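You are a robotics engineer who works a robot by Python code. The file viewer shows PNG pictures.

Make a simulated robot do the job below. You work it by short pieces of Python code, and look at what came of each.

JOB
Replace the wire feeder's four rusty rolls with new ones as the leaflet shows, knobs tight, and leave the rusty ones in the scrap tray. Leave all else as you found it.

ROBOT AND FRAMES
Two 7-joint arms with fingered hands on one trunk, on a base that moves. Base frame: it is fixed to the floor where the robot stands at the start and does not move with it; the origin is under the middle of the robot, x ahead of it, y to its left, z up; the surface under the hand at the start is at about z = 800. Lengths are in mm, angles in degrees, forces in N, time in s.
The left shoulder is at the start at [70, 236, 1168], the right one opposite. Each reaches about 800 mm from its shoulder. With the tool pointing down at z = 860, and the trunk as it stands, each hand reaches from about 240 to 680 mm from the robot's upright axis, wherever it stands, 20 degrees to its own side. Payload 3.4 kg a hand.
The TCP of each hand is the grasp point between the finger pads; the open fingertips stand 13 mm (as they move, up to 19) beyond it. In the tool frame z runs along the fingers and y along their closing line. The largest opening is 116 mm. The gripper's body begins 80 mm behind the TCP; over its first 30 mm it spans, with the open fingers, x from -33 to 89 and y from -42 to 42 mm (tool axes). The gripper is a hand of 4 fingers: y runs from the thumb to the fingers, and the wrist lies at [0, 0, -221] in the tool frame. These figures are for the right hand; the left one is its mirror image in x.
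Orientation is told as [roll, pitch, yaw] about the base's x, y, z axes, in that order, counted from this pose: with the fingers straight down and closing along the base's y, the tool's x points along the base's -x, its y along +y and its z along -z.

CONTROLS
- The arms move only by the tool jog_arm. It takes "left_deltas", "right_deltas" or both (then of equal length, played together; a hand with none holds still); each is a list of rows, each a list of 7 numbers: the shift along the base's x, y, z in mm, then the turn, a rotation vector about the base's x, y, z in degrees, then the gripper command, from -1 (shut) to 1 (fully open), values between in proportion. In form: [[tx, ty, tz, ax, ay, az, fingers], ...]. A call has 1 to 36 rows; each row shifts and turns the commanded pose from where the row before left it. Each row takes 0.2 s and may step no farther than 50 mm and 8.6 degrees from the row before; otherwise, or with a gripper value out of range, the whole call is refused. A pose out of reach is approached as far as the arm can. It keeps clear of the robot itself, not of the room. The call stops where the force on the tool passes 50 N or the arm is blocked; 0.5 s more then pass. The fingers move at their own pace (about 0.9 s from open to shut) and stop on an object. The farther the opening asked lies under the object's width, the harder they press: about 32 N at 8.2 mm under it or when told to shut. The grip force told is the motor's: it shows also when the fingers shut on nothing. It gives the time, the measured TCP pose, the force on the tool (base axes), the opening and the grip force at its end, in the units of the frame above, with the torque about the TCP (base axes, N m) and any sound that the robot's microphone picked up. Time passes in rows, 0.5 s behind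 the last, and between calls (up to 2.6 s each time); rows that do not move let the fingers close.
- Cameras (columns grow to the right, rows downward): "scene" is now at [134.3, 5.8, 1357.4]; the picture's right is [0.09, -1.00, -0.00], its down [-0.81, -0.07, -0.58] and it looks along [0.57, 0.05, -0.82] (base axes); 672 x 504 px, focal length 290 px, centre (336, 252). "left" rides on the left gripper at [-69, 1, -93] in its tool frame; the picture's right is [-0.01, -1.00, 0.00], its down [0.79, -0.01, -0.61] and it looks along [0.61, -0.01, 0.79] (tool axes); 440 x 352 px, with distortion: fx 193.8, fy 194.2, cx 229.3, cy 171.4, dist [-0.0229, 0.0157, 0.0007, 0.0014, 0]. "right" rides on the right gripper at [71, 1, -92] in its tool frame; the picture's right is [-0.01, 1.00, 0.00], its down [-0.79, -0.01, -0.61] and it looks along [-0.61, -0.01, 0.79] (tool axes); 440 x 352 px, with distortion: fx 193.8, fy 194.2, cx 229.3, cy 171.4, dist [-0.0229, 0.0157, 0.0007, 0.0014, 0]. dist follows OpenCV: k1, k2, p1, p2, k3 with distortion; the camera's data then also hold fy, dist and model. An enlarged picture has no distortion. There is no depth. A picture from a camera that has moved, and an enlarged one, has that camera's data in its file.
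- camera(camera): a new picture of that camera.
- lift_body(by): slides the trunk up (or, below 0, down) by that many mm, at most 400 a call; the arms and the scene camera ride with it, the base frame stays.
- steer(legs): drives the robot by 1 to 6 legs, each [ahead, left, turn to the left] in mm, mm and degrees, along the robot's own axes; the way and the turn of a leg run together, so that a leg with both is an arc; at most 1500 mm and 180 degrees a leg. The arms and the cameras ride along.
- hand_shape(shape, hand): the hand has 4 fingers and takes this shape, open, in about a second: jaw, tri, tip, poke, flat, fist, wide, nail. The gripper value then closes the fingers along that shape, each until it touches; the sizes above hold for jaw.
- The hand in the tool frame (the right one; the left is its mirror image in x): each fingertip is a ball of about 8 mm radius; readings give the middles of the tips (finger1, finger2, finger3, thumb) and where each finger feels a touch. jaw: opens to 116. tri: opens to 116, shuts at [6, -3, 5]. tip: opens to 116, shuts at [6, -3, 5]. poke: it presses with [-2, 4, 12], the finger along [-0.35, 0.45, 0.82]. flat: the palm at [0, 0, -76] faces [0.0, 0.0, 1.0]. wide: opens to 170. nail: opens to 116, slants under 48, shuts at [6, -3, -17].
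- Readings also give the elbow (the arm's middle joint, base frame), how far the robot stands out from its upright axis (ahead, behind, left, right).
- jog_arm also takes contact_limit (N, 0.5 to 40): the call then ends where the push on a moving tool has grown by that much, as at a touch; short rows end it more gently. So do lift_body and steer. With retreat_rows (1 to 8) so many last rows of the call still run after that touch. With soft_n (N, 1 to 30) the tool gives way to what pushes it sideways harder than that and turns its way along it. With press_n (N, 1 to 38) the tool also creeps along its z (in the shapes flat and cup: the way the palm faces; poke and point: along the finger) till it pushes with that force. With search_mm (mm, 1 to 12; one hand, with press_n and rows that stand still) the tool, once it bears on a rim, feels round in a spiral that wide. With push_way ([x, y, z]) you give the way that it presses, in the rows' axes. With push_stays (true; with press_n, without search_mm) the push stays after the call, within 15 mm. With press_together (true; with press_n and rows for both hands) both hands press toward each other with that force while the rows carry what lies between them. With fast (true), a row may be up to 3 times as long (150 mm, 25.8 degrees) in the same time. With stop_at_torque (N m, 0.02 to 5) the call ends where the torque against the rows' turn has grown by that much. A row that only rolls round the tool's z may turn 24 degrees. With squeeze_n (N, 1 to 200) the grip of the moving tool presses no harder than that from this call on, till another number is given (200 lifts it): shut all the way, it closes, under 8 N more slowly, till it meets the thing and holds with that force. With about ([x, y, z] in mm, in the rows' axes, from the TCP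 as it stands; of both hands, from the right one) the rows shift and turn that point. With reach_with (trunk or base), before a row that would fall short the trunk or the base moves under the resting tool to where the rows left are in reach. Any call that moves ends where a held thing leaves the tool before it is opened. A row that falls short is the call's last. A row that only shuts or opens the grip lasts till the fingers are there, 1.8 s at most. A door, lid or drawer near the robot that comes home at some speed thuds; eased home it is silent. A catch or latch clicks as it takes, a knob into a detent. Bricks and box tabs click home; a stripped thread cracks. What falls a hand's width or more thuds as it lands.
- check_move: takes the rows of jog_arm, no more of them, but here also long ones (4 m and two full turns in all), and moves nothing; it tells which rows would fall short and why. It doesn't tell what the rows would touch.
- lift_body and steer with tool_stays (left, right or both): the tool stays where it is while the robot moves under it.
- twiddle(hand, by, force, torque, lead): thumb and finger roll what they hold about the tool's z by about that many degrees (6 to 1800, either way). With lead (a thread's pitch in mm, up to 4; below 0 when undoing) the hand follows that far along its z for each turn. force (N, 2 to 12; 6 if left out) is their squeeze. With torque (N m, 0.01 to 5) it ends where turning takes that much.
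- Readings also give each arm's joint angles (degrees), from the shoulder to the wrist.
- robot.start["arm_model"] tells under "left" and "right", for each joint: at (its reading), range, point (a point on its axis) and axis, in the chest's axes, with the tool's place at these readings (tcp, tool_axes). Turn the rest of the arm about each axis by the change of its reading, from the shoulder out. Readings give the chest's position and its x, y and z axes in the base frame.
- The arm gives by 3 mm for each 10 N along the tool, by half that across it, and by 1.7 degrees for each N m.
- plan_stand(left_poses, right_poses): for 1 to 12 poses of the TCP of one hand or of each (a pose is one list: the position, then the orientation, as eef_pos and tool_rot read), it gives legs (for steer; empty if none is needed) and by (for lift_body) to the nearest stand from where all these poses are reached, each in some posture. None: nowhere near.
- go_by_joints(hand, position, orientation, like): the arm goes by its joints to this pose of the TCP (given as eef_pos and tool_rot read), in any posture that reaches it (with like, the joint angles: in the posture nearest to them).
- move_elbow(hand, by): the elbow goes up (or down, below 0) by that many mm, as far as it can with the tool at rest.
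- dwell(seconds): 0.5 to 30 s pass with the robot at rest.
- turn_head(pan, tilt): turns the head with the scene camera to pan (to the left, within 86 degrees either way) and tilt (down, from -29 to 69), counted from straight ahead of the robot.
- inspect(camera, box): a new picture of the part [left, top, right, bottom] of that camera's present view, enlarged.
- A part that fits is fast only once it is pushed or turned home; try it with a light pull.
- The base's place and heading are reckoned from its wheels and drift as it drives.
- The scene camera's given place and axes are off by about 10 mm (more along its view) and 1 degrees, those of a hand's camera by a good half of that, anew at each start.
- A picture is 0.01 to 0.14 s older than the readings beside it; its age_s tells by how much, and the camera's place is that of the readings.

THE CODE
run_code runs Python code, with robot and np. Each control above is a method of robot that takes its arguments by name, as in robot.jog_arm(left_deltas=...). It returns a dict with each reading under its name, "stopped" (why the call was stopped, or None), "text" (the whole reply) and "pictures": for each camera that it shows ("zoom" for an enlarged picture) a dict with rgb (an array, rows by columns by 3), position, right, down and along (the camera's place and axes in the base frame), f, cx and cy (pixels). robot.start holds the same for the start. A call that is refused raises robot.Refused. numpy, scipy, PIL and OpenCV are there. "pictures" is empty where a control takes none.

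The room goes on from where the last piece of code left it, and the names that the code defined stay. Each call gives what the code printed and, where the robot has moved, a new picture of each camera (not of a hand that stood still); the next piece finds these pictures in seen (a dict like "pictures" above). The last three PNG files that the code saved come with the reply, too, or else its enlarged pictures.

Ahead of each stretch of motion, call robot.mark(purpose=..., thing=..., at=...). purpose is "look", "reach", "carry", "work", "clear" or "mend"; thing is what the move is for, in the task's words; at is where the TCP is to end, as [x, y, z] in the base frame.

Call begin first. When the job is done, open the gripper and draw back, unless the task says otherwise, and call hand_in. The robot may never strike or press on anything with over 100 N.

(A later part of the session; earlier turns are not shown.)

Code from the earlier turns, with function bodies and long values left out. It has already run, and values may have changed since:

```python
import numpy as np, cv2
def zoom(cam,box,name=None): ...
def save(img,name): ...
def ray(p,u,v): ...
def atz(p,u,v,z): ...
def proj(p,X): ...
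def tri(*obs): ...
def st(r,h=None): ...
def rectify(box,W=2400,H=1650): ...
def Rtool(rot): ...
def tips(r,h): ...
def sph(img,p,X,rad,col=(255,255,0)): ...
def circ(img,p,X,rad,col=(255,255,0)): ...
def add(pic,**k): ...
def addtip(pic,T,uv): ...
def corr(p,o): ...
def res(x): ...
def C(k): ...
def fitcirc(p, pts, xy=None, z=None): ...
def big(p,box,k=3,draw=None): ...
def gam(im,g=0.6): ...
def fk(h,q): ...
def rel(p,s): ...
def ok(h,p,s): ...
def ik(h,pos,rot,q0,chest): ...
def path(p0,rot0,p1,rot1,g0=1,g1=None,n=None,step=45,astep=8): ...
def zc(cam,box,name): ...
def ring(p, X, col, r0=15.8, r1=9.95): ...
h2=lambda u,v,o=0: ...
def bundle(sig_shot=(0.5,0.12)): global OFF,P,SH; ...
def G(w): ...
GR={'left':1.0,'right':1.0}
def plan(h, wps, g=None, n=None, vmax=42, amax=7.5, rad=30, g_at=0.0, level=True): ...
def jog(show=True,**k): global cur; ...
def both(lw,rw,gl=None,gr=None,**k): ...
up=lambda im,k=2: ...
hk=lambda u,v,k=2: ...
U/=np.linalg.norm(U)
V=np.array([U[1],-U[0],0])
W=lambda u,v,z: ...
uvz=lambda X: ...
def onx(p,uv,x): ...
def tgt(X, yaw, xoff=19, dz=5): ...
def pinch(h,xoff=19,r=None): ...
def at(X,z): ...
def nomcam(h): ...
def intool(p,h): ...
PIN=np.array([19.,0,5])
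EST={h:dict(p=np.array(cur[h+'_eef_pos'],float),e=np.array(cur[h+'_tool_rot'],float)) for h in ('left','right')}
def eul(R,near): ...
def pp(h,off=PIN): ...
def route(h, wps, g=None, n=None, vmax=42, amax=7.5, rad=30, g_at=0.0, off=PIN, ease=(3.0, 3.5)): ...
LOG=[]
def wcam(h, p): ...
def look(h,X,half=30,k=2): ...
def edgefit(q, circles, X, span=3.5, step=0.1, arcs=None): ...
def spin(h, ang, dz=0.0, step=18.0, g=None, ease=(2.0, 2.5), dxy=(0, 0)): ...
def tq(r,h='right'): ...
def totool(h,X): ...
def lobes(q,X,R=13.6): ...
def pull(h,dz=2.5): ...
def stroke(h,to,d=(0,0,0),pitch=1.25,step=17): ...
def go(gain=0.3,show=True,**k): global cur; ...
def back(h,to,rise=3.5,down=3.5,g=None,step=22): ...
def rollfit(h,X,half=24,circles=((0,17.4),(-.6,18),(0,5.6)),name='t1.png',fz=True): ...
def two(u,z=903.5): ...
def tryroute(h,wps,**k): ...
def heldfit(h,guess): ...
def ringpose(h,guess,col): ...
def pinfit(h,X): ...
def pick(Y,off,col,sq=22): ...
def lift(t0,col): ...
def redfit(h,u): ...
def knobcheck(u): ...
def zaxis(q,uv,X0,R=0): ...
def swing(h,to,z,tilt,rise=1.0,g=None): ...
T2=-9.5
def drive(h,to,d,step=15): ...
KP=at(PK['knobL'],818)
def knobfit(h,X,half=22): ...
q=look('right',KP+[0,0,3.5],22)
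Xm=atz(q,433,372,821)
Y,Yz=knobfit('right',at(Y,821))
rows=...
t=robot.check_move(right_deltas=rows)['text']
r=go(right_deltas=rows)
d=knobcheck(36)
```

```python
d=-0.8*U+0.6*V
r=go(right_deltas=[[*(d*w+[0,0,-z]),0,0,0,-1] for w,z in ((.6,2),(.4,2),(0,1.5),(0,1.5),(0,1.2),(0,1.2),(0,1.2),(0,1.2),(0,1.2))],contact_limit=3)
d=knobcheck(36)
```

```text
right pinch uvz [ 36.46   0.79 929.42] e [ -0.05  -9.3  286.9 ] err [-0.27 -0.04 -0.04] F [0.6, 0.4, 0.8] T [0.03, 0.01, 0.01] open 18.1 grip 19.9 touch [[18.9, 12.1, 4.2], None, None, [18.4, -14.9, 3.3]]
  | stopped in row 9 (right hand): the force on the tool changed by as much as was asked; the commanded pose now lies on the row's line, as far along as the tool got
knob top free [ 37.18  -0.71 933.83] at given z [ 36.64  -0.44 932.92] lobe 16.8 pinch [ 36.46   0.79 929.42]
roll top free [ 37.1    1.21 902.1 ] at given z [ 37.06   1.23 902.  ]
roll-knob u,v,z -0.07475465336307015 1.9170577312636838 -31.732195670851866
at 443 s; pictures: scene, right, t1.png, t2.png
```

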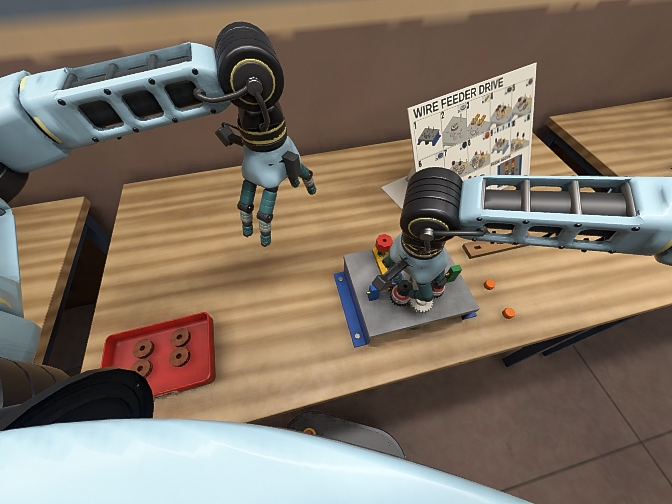

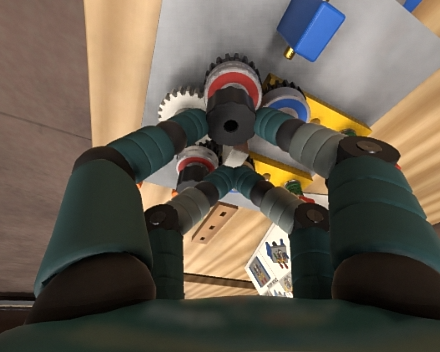

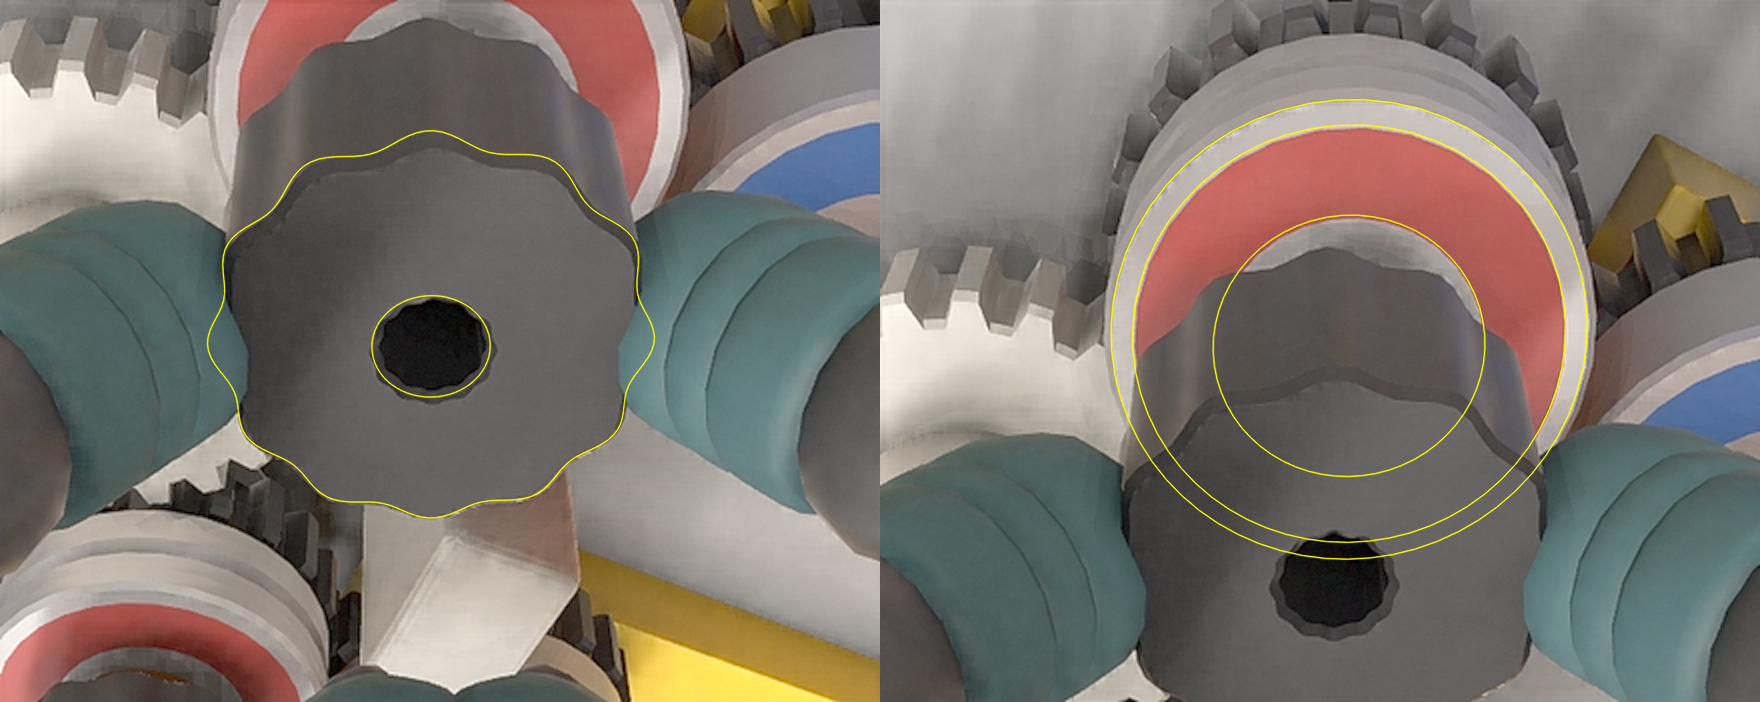

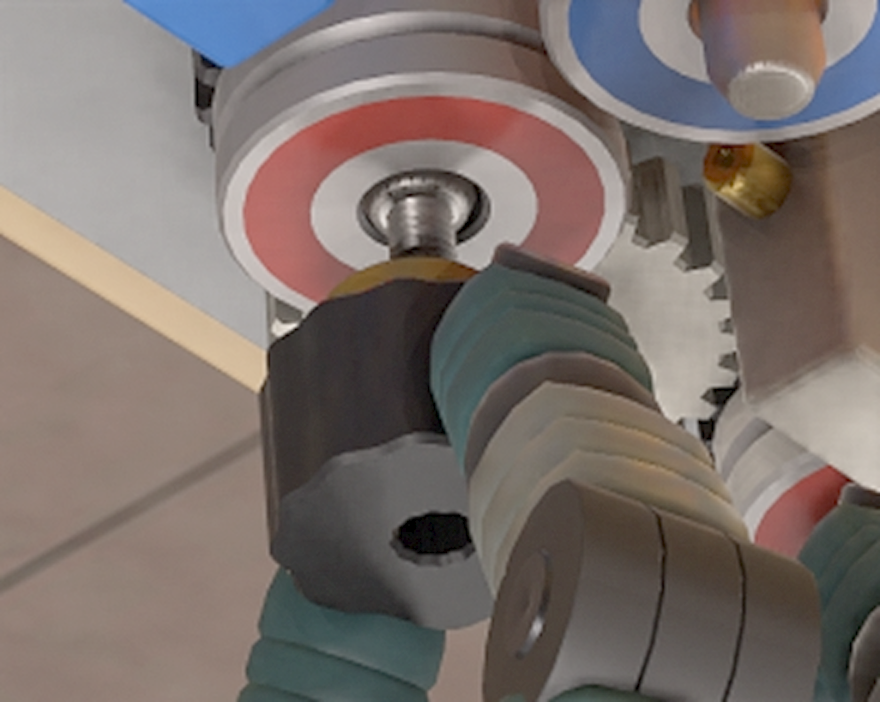

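```python
d=-0.1*U+1.6*V
r=go(right_deltas=[[*(d*w+[0,0,-z]),0,0,0,-1] for w,z in ((.6,-.6),(.4,0),(0,.6),(0,1),(0,1),(0,1),(0,1),(0,1),(0,.8))],contact_limit=3.5)
d=knobcheck(36)
```

```text
right pinch uvz [ 36.57   2.47 925.23] e [ -0.07  -9.24 286.87] err [ 0.34  0.62 -0.03] F [-0.3, 2.2, 1.1] T [0.03, -0.02, -0.01] open 18.0 grip 19.9 touch [[19.5, 11.9, 4.1], None, None, [18.9, -15.1, 3.1]]
  | stopped in row 9 (right hand): the force on the tool changed by as much as was asked; the commanded pose now lies on the row's line, as far along as the tool got
knob top free [ 36.03   1.48 928.17] at given z [ 36.37   1.31 928.73] lobe 17.4 pinch [ 36.57   2.47 925.23]
roll top free [ 36.62   1.01 902.11] at given z [ 36.57   1.04 902.  ]
roll-knob u,v,z 0.5901709236067365 -0.46620326378632715 -26.06073375984863
at 445 s; pictures: scene, right, t1.png, t2.png
```

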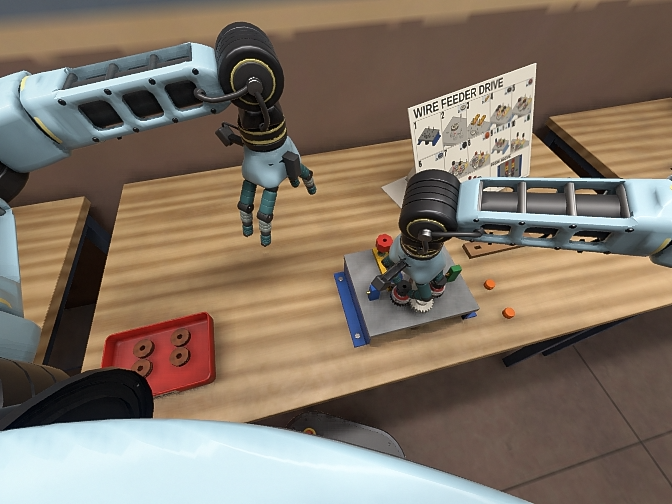

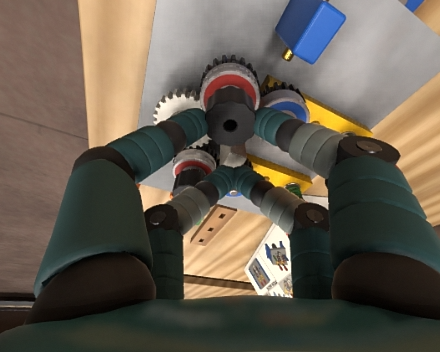

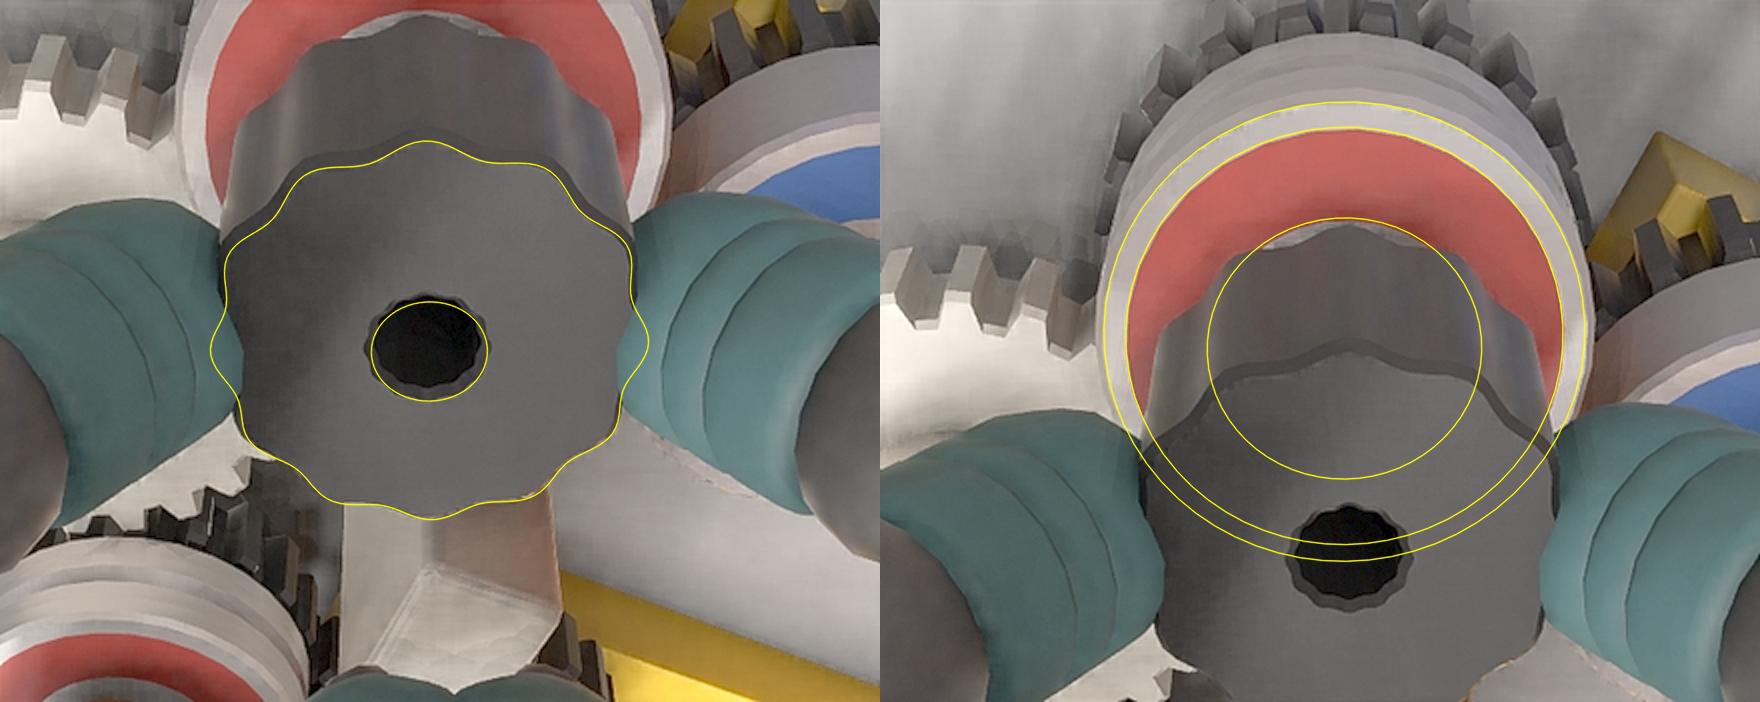

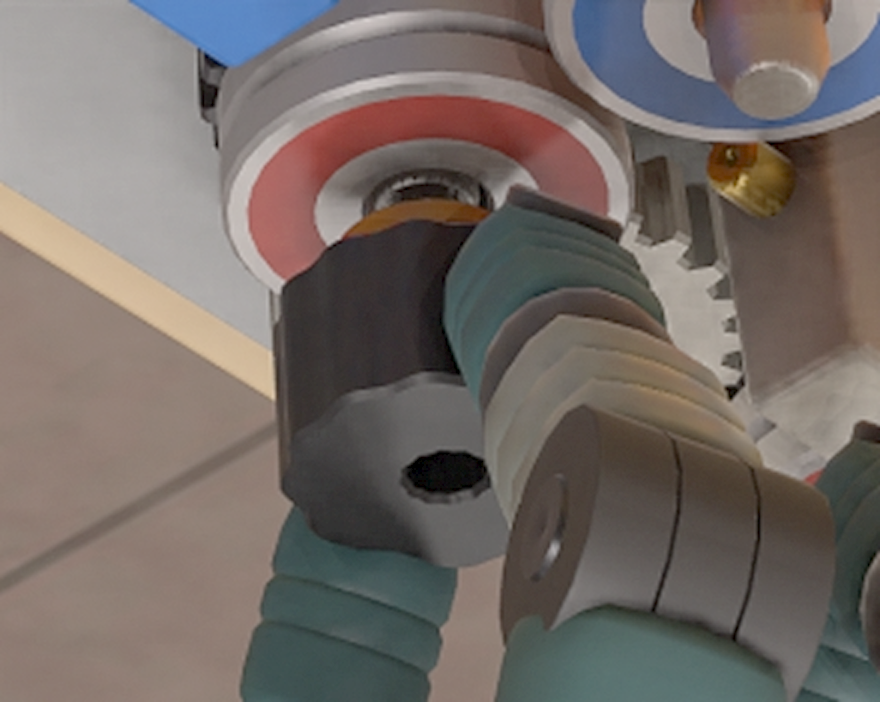

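```python
robot.mark(purpose='work',thing='left black knob',at=list(EST['right']['p']))
PIN[1]=-1.1;rows=spin('right',-297,step=8.55,ease=(1.5,1.5));PIN[1]=0;print(len(rows))
r=go(right_deltas=rows,press_n=3,push_way=[0,0,-1],stop_at_torque=0.25);print('tq',tq(r),r['right_joint angles']);assert not r['stopped']
d=knobcheck(36)
fz=pull('right',4.0);print('pull',fz)
if fz<-2:
    r=swing('right',288,924.4,T2,rise=0.3);print(r['right_joint angles'])
    Y,Yz=knobfit('right',W(36,0,928.1))
```

```text
36
right pinch uvz [ 37.29   1.46 922.8 ] e [  0.04  -9.2  -10.24] err [-0.11  0.19 -2.45] F [-1.0, 3.7, 2.1] T [0.04, 0.01, -0.05] open 18.1 grip 20.6 touch [[19.9, 11.9, 3.4], None, None, [19.5, -14.3, 2.4]]
tq 0.012182119067115818 [82.2, 29.1, -94.4, 112.6, -107.2, 80.0, 148.6]
knob top free [ 36.38  -0.43 928.32] at given z [ 36.38   0.91 926.3 ] lobe 20.1 pinch [ 37.29   1.46 922.8 ]
roll top free [ 36.     0.41 901.41] at given z [ 36.     0.11 902.  ]
roll-knob u,v,z -0.37959383240121775 0.8391878673092168 -26.910633960160794
right pinch uvz [ 37.29   1.46 926.8 ] e [  0.04  -9.2  -10.24] err [ 0.58 -1.73 -0.95] F [-1.11, 3.13, -3.85] T [0.05, -0.06, -0.03] open 18.1 grip 20.1 touch [[19.2, 12.6, 4.3], None, None, [19.5, -15.1, 2.5]]
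pull -3.85
right pinch uvz [ 37.04   1.77 924.13] e [  0.    -9.62 287.97] err [ 0.36 -1.27 -0.77] F [0.1, -0.2, -0.2] T [0.02, 0.0, 0.0] open 35.3 grip 0.1 touch None
[91.7, 23.8, -103.3, 110.1, -101.5, 82.8, -147.1]
knob top free [ 37.13   1.18 927.6 ] at given z [ 37.43   1.02 928.1 ] lobe 20.7 pinch [ 37.04   1.77 924.13]
at 460 s; pictures: scene, right, t2.png, t1.png
```

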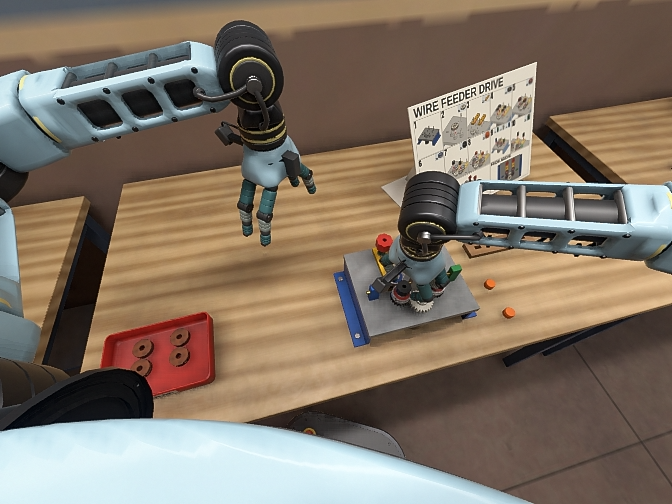

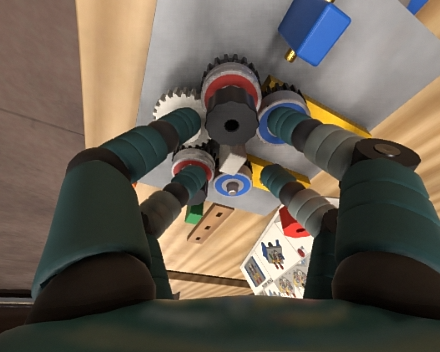

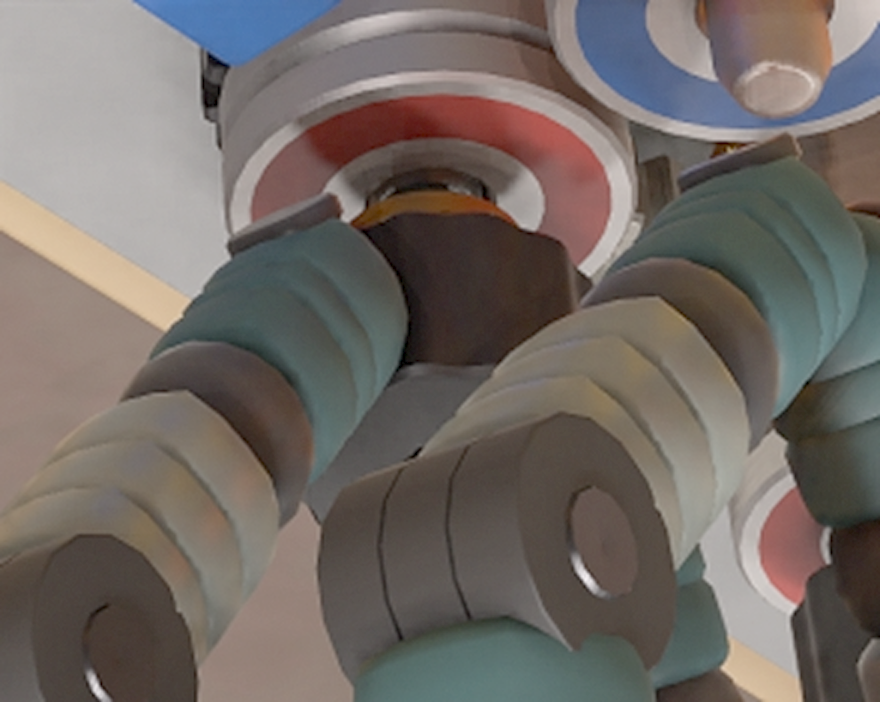

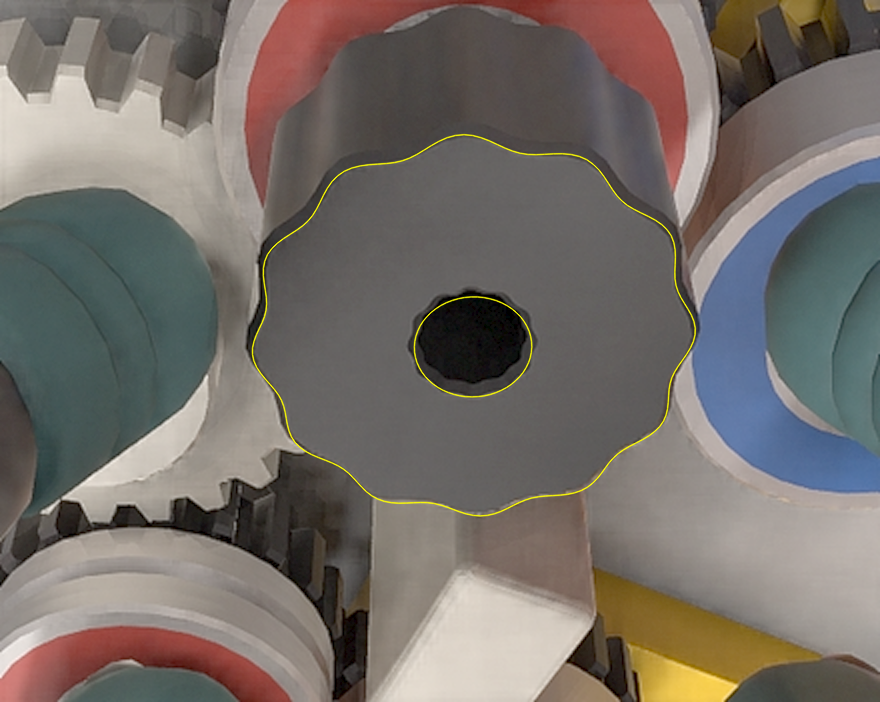

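```python
print(uvz(pp('right')), Y, Yz, uvz(Yz))
zc('scene',[360,222,472,316],'t')
```

```text
[ 37.04   1.77 924.13] [ 368.86 -145.51  927.6 ] [ 368.75 -145.19  928.1 ] [ 37.43   1.02 928.1 ]
at 460 s; pictures: 743_zoom.png
```

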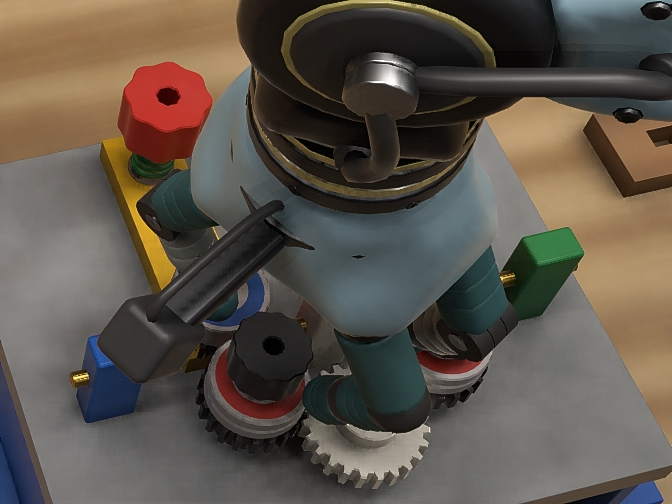

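```python
robot.mark(purpose='work',thing='left black knob',at=[float(x) for x in EST['right']['p']])
zt=928.1;tot=297
for k in range(2):
    d=(Yz-pp('right'))*.65;d[2]=0
    y0=EST['right']['e'][2]
    r=drive('right',-10,d,step=14)
    dy=y0-EST['right']['e'][2];tot+=dy;zt-=dy/360
    print('total',tot,'zt',zt,r['stopped'])
    if r['stopped'] or tq(r)>0.13: break
    swing('right',288,zt-3.4,T2,rise=3.0)
    Y,Yz=knobfit('right',W(36,0,zt))
```

```text
right pinch uvz [ 36.31   1.7  923.35] e [ -0.01  -9.62 -10.06] err [ 1.03 -0.81  0.09] F [-3.2, 0.6, -0.4] T [0.02, -0.05, 0.05] open 16.4 grip 20.2 touch [[17.3, 13.1, 4.3], None, None, [19.1, -14.0, 4.0]]
tq 0.05057255592891472
total 595.0300000000003 zt 927.2721388888889 None
right pinch uvz [ 36.01   1.74 924.16] e [ -0.09  -9.5  287.94] err [-1.09 -1.51  0.96] F [0.4, -0.5, 0.0] T [0.0, 0.0, 0.01] open 35.4 grip 0.1 touch None
knob top free [ 35.65   1.43 924.82] at given z [ 37.07   0.67 927.27] lobe 22.7 pinch [ 36.01   1.74 924.16]
right pinch uvz [ 36.89   0.88 923.93] e [ -0.19  -9.36 -10.09] err [-0.64 -0.53 -0.24] F [-4.9, -1.4, 0.4] T [-0.03, 0.02, 0.01] open 16.5 grip 19.9 touch [[19.5, 13.5, 3.8], None, None, [17.6, -14.0, 4.3]]
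tq -0.030039630530820365
total 893.0600000000006 zt 926.4442777777778 None
right pinch uvz [ 37.16   1.4  923.26] e [  0.06  -9.56 288.06] err [ 1.25 -0.09  0.79] F [-0.2, 0.2, -0.7] T [-0.01, 0.02, 0.02] open 34.4 grip 0.0 touch None
knob top free [ 35.84   0.69 926.31] at given z [ 35.92   0.65 926.44] lobe 10.7 pinch [ 37.16   1.4  923.26]
at 483 s; pictures: scene, t1.png
```

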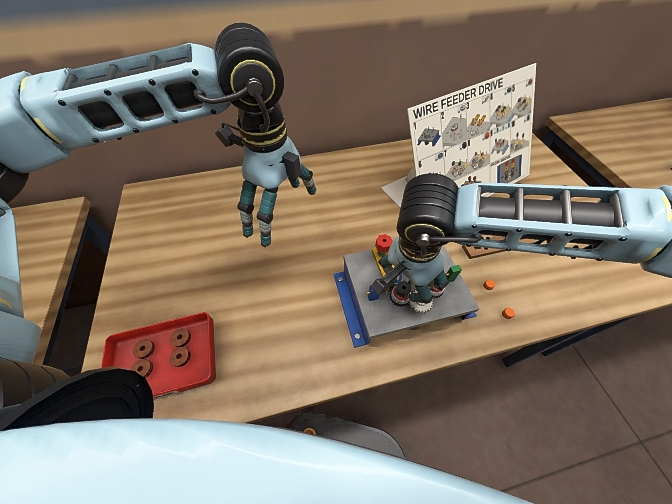

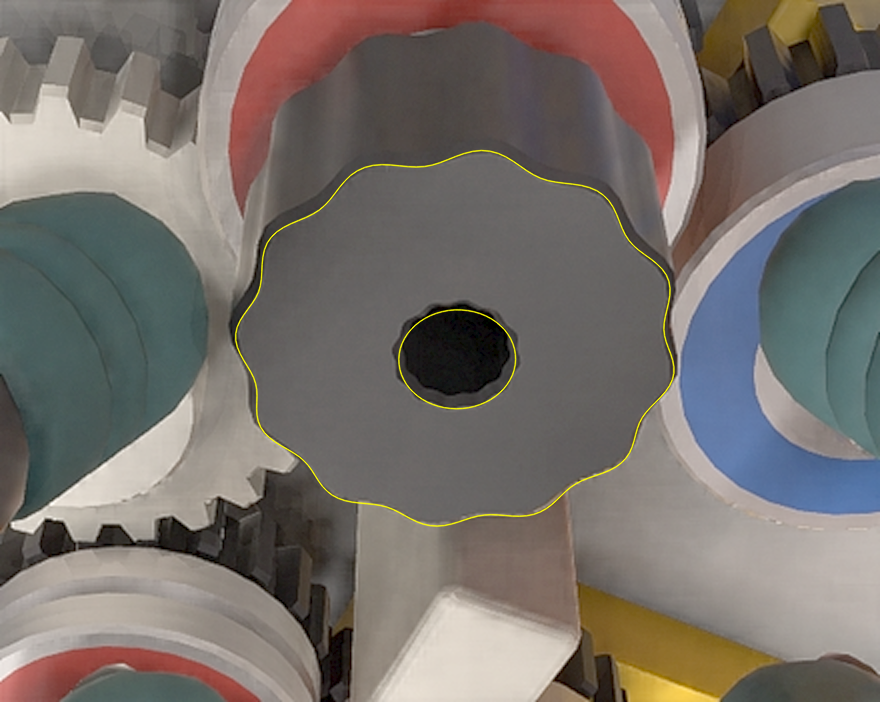

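```python
for k in range(1):
    d=(Yz-pp('right'))*.65;d[2]=0
    y0=EST['right']['e'][2]
    r=drive('right',-10,d,step=13)
    dy=y0-EST['right']['e'][2];tot+=dy;zt-=dy/360
    print('total',tot,'zt',zt,r['stopped'])
    if r['stopped'] or tq(r)>0.13: break
    swing('right',288,zt-3.4,T2,rise=3.0)
    Y,Yz=knobfit('right',W(36,0,zt))
```

```text
right pinch uvz [ 36.45   1.3  922.18] e [  0.16  -9.63 -10.06] err [ 0.01 -0.09  0.16] F [0.0, 0.3, 0.1] T [0.02, -0.06, 0.01] open 16.2 grip 20.0 touch [[18.7, 11.8, 3.7], None, None, [18.1, -15.5, 2.1]]
tq 0.015285413222232768
total 1191.1800000000007 zt 925.6161666666667 None
right pinch uvz [ 36.09   0.82 922.11] e [ -0.03  -9.56 288.09] err [-1.3   1.14 -0.28] F [0.0, -0.5, -0.2] T [-0.02, -0.01, -0.02] open 34.7 grip 0.2 touch None
knob top free [ 36.95   1.2  925.81] at given z [ 36.84   1.26 925.62] lobe 16.2 pinch [ 36.09   0.82 922.11]
at 496 s; pictures: scene, t1.png
```

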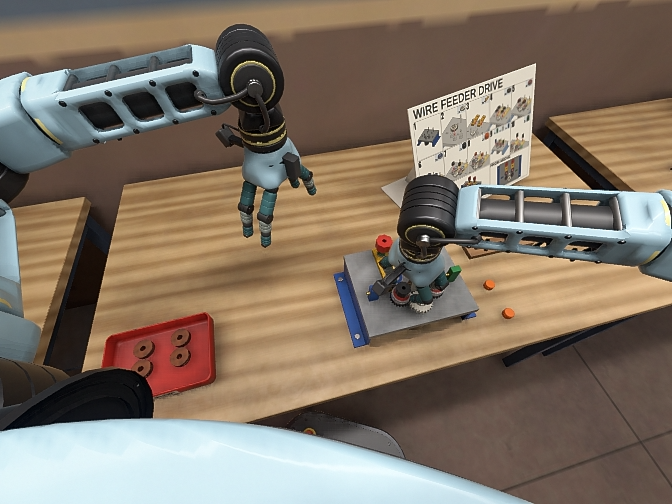

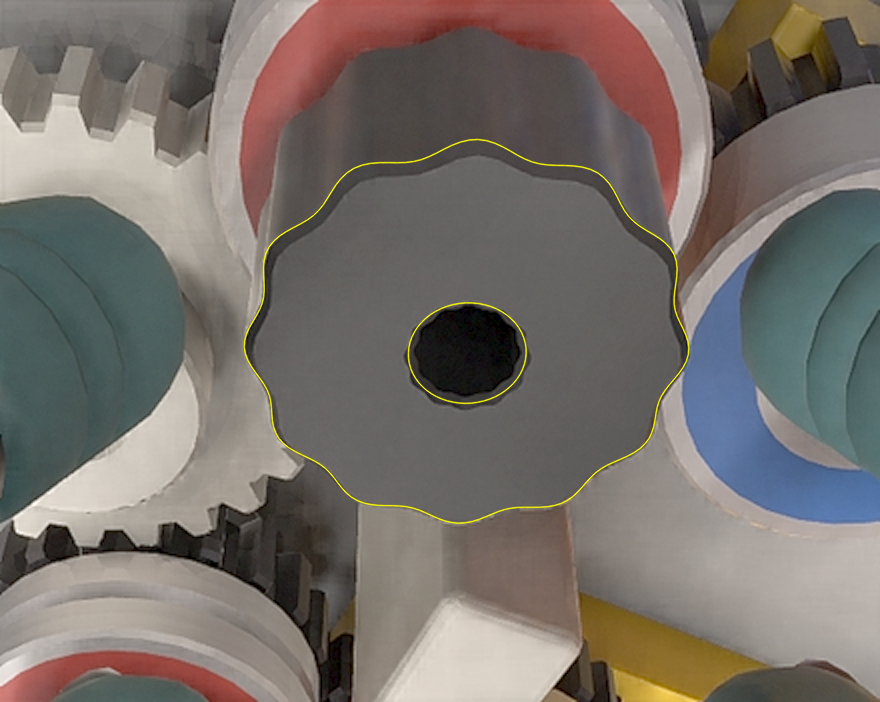

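```python
d=(Yz-pp('right'))*.65;d[2]=0
y0=EST['right']['e'][2]
r=drive('right',-5,d,step=11)
dy=y0-EST['right']['e'][2];tot+=dy;zt-=dy/360
print('total',tot,'zt',zt,r['stopped'],r['right_joints'] if 'right_joints' in r else [k for k in r if 'joint' in k])
Y,Yz=knobfit('right',W(36,0,zt))
```

```text
right pinch uvz [ 36.54   0.41 921.32] e [ 0.   -9.63  6.41] err [-2.13 -0.03 -0.47] F [0.2, 1.6, 0.1] T [0.05, 0.0, 0.21] open 15.8 grip 20.0 touch [[17.1, 13.1, 4.7], None, None, [18.6, -13.8, 3.9]]
  | stopped in row 28 (right hand): the torque grew by the amount asked; the commanded pose is now the measured one
tq 0.23805437863757406
total 1472.8585504119867 zt 924.8337262488557 stopped in row 28 (right hand): the torque grew by the amount asked; the commanded pose is now the measured one ['left_joint angles', 'right_joint angles', "right joints allow a turn about the tool's z of"]
knob top free [ 36.3   -0.29 925.43] at given z [ 36.42   0.09 924.83] lobe 14.9 pinch [ 36.54   0.41 921.32]
at 504 s; pictures: scene, right, t1.png
```

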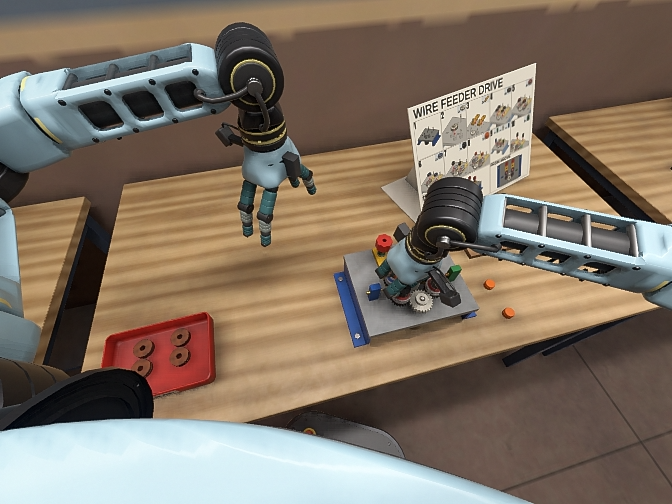

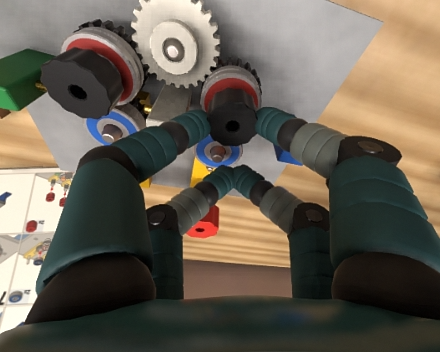

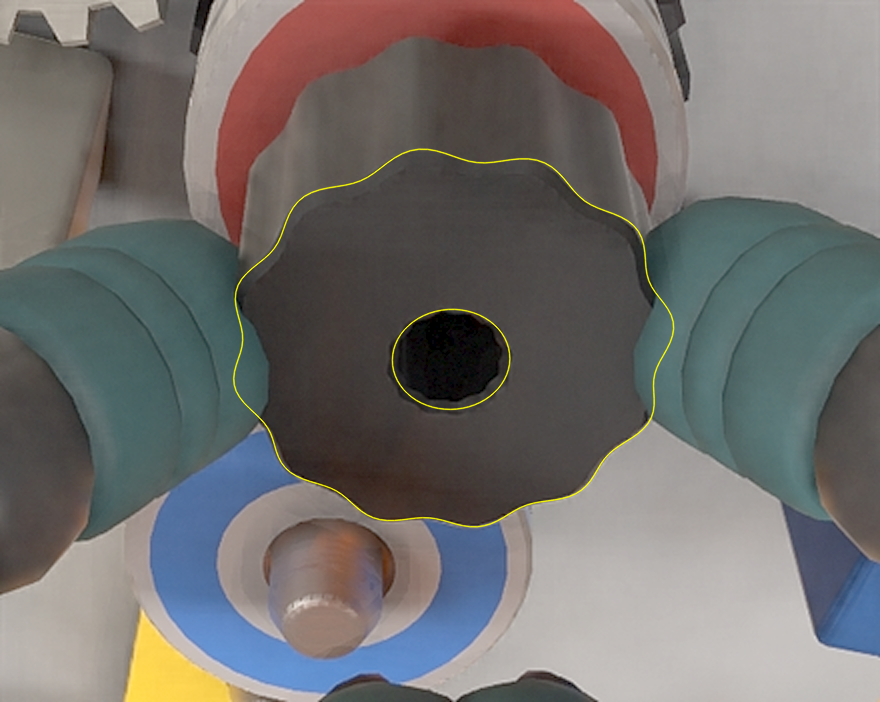

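```python
print(r["right joints allow a turn about the tool's z of"])
y0=EST['right']['e'][2]
r=go(right_deltas=[[0,0,0,0,0,0,-1]]*2+spin('right',-20,step=2.5,ease=(1,1)),squeeze_n=200,stop_at_torque=0.22)
print('tq',tq(r),'turned',y0-EST['right']['e'][2])
Y,Yz=knobfit('right',W(36,0,zt))
```

```text
[40.0, -300.0]
right pinch uvz [ 36.54   0.17 921.66] e [ 0.06 -9.56  3.41] err [-0.77  0.11  1.07] F [0.0, 0.4, 1.3] T [-0.03, 0.04, 0.38] open 15.8 grip 32.1 touch [[18.2, 12.9, 4.4], None, None, [17.9, -15.0, 4.6]]
  | stopped in row 6 (right hand): the torque grew by the amount asked; the commanded pose is now the measured one
tq 0.3871496437527036 turned 3.0034348764043384
knob top free [ 35.94  -0.51 925.86] at given z [ 36.11   0.16 924.83] lobe 15.2 pinch [ 36.54   0.17 921.66]
at 505 s; pictures: scene, right, t1.png
```

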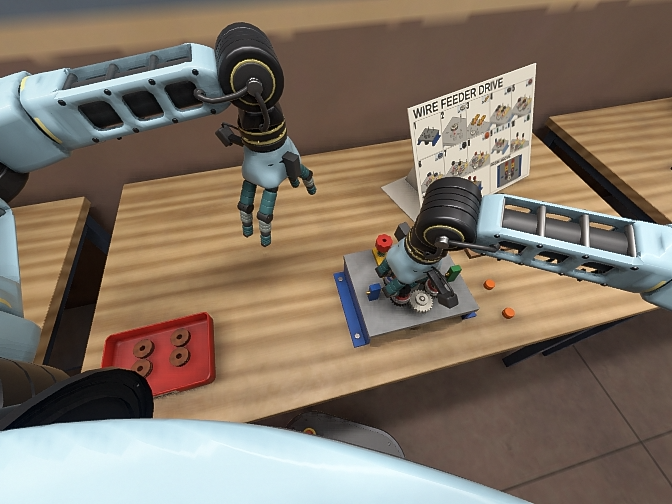

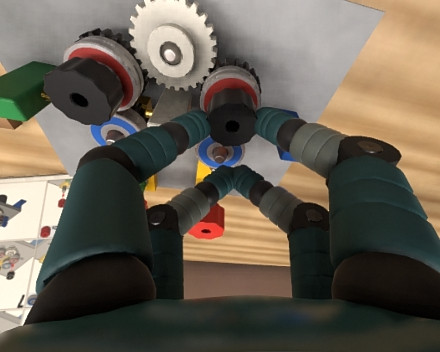

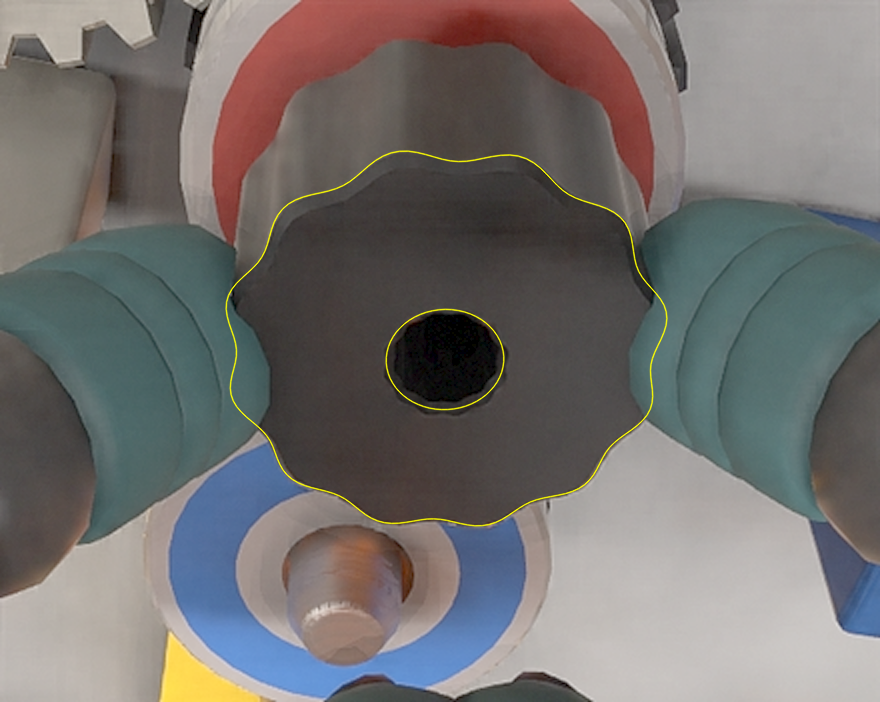

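```python
y0=EST['right']['e'][2]
r=go(right_deltas=spin('right',-15,step=2.0,ease=(1,1)),stop_at_torque=0.13)
print('tq',tq(r),'turned',y0-EST['right']['e'][2])
Y,Yz=knobfit('right',W(36,0,zt))
```

```text
right pinch uvz [ 36.95   1.13 921.3 ] e [  0.04  -9.63 -11.53] err [ 3.36  0.94 -1.12] F [8.9, 1.3, 0.9] T [0.0, -0.04, 0.38] open 15.8 grip 32.0 touch [[18.7, 12.0, 4.3], None, None, [19.2, -15.0, 2.6]]
tq 0.43467309192935644 turned 14.942404413483045
knob top free [ 36.64  -3.39 925.93] at given z [ 36.63  -2.7  924.83] lobe 14.0 pinch [ 36.95   1.13 921.3 ]
at 507 s; pictures: scene, right, t1.png
```

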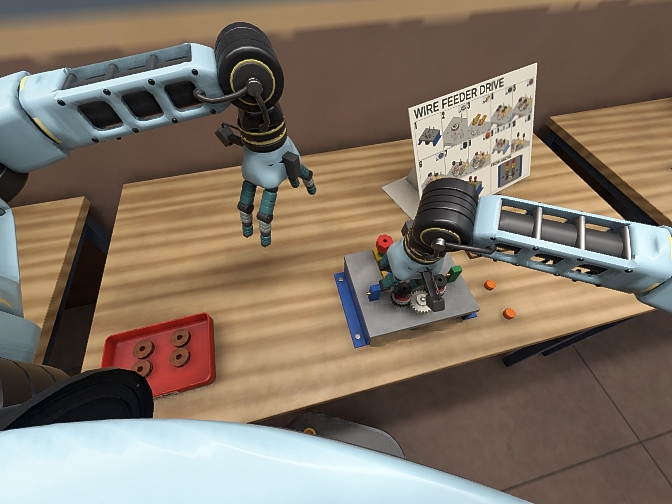

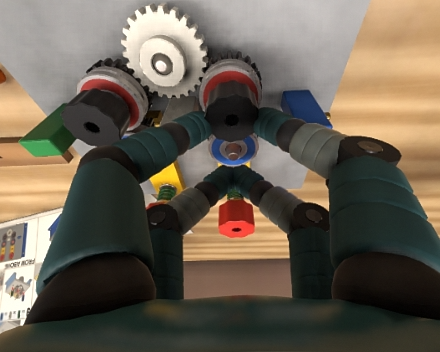

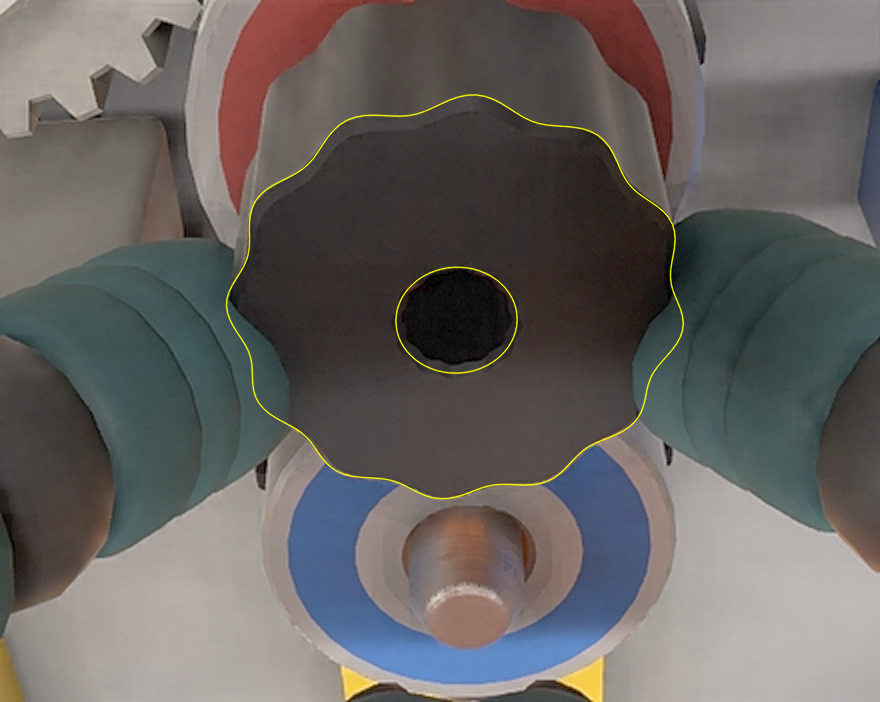

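```python
for i,l in enumerate(LOG):
    if 'right_torque' in l and abs(l['right_torque'][2])>0.12 and l.get('clock',l.get('time',0))>0:
        F=np.array(l['right_force']);R=Rtool(l['right_tool_rot']);t=l['right_torque'][2]-np.cross(R@PIN/1000,F)[2]
        print(i,l.get('clock',l.get('time')),np.round(uvz(np.array(l['right_eef_pos'])+R@PIN),1),l['right_tool_rot'],round(t,3),l['right_gripper_force'],l['stopped'] and l['stopped'][:60])
print(list(LOG[-1].keys()))
```

```text
37 146.9 [-36.6   0.8 921.4] [0.3, -7.3, 0.4] -0.167 31.7 None
38 147.8 [-35.6  -0.1 921.7] [0.0, -7.4, 6.3] -0.256 32.1 None
39 148.6 [-35.1   0.1 921.6] [0.2, -7.5, 12.4] -0.255 31.6 None
131 419.1 [-34.2   0.8 922.5] [0.1, -9.4, -11.6] 0.24 19.5 None
132 421.4 [-34.    1.4 922.8] [0.0, -9.4, -23.3] 0.389 32.0 stopped in row 9 (right hand): the torque grew by the amount
133 422.8 [-36.    0.5 921.9] [0.1, -9.2, -27.2] 0.49 31.9 stopped in row 4 (right hand): the torque grew by the amount
158 503.7 [ 36.3  -1.1 921. ] [0.2, -9.7, 6.4] 0.238 20.0 stopped in row 28 (right hand): the torque grew by the amoun
159 505.1 [ 36.5  -0.4 922.5] [0.2, -9.4, 3.4] 0.387 32.1 stopped in row 6 (right hand): the torque grew by the amount
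160 507.3 [ 38.3   4.7 920.7] [0.0, -9.8, -11.4] 0.434 32.0 None
['stopped', 'text', 'clock', 'left_eef_pos', 'left_tool_rot', 'left_force', 'left_torque', 'left_opening', 'left_gripper_force', 'left_shape', 'left_fingertips', 'left_joint angles', 'left_elbow', 'right_eef_pos', 'right_tool_rot', 'right_force', 'right_torque', 'right_opening', 'right_gripper_force', 'right_shape', 'right_fingertips', 'right_touch', 'right_joint angles', 'right_elbow', "right joints allow a turn about the tool's z of", 'trunk travel left (down, up)', 'robot x, y, heading', 'stands out', 'chest position', 'chest axes', 'head pan, tilt']
at 507 s; pictures: none, as the robot has not moved
```

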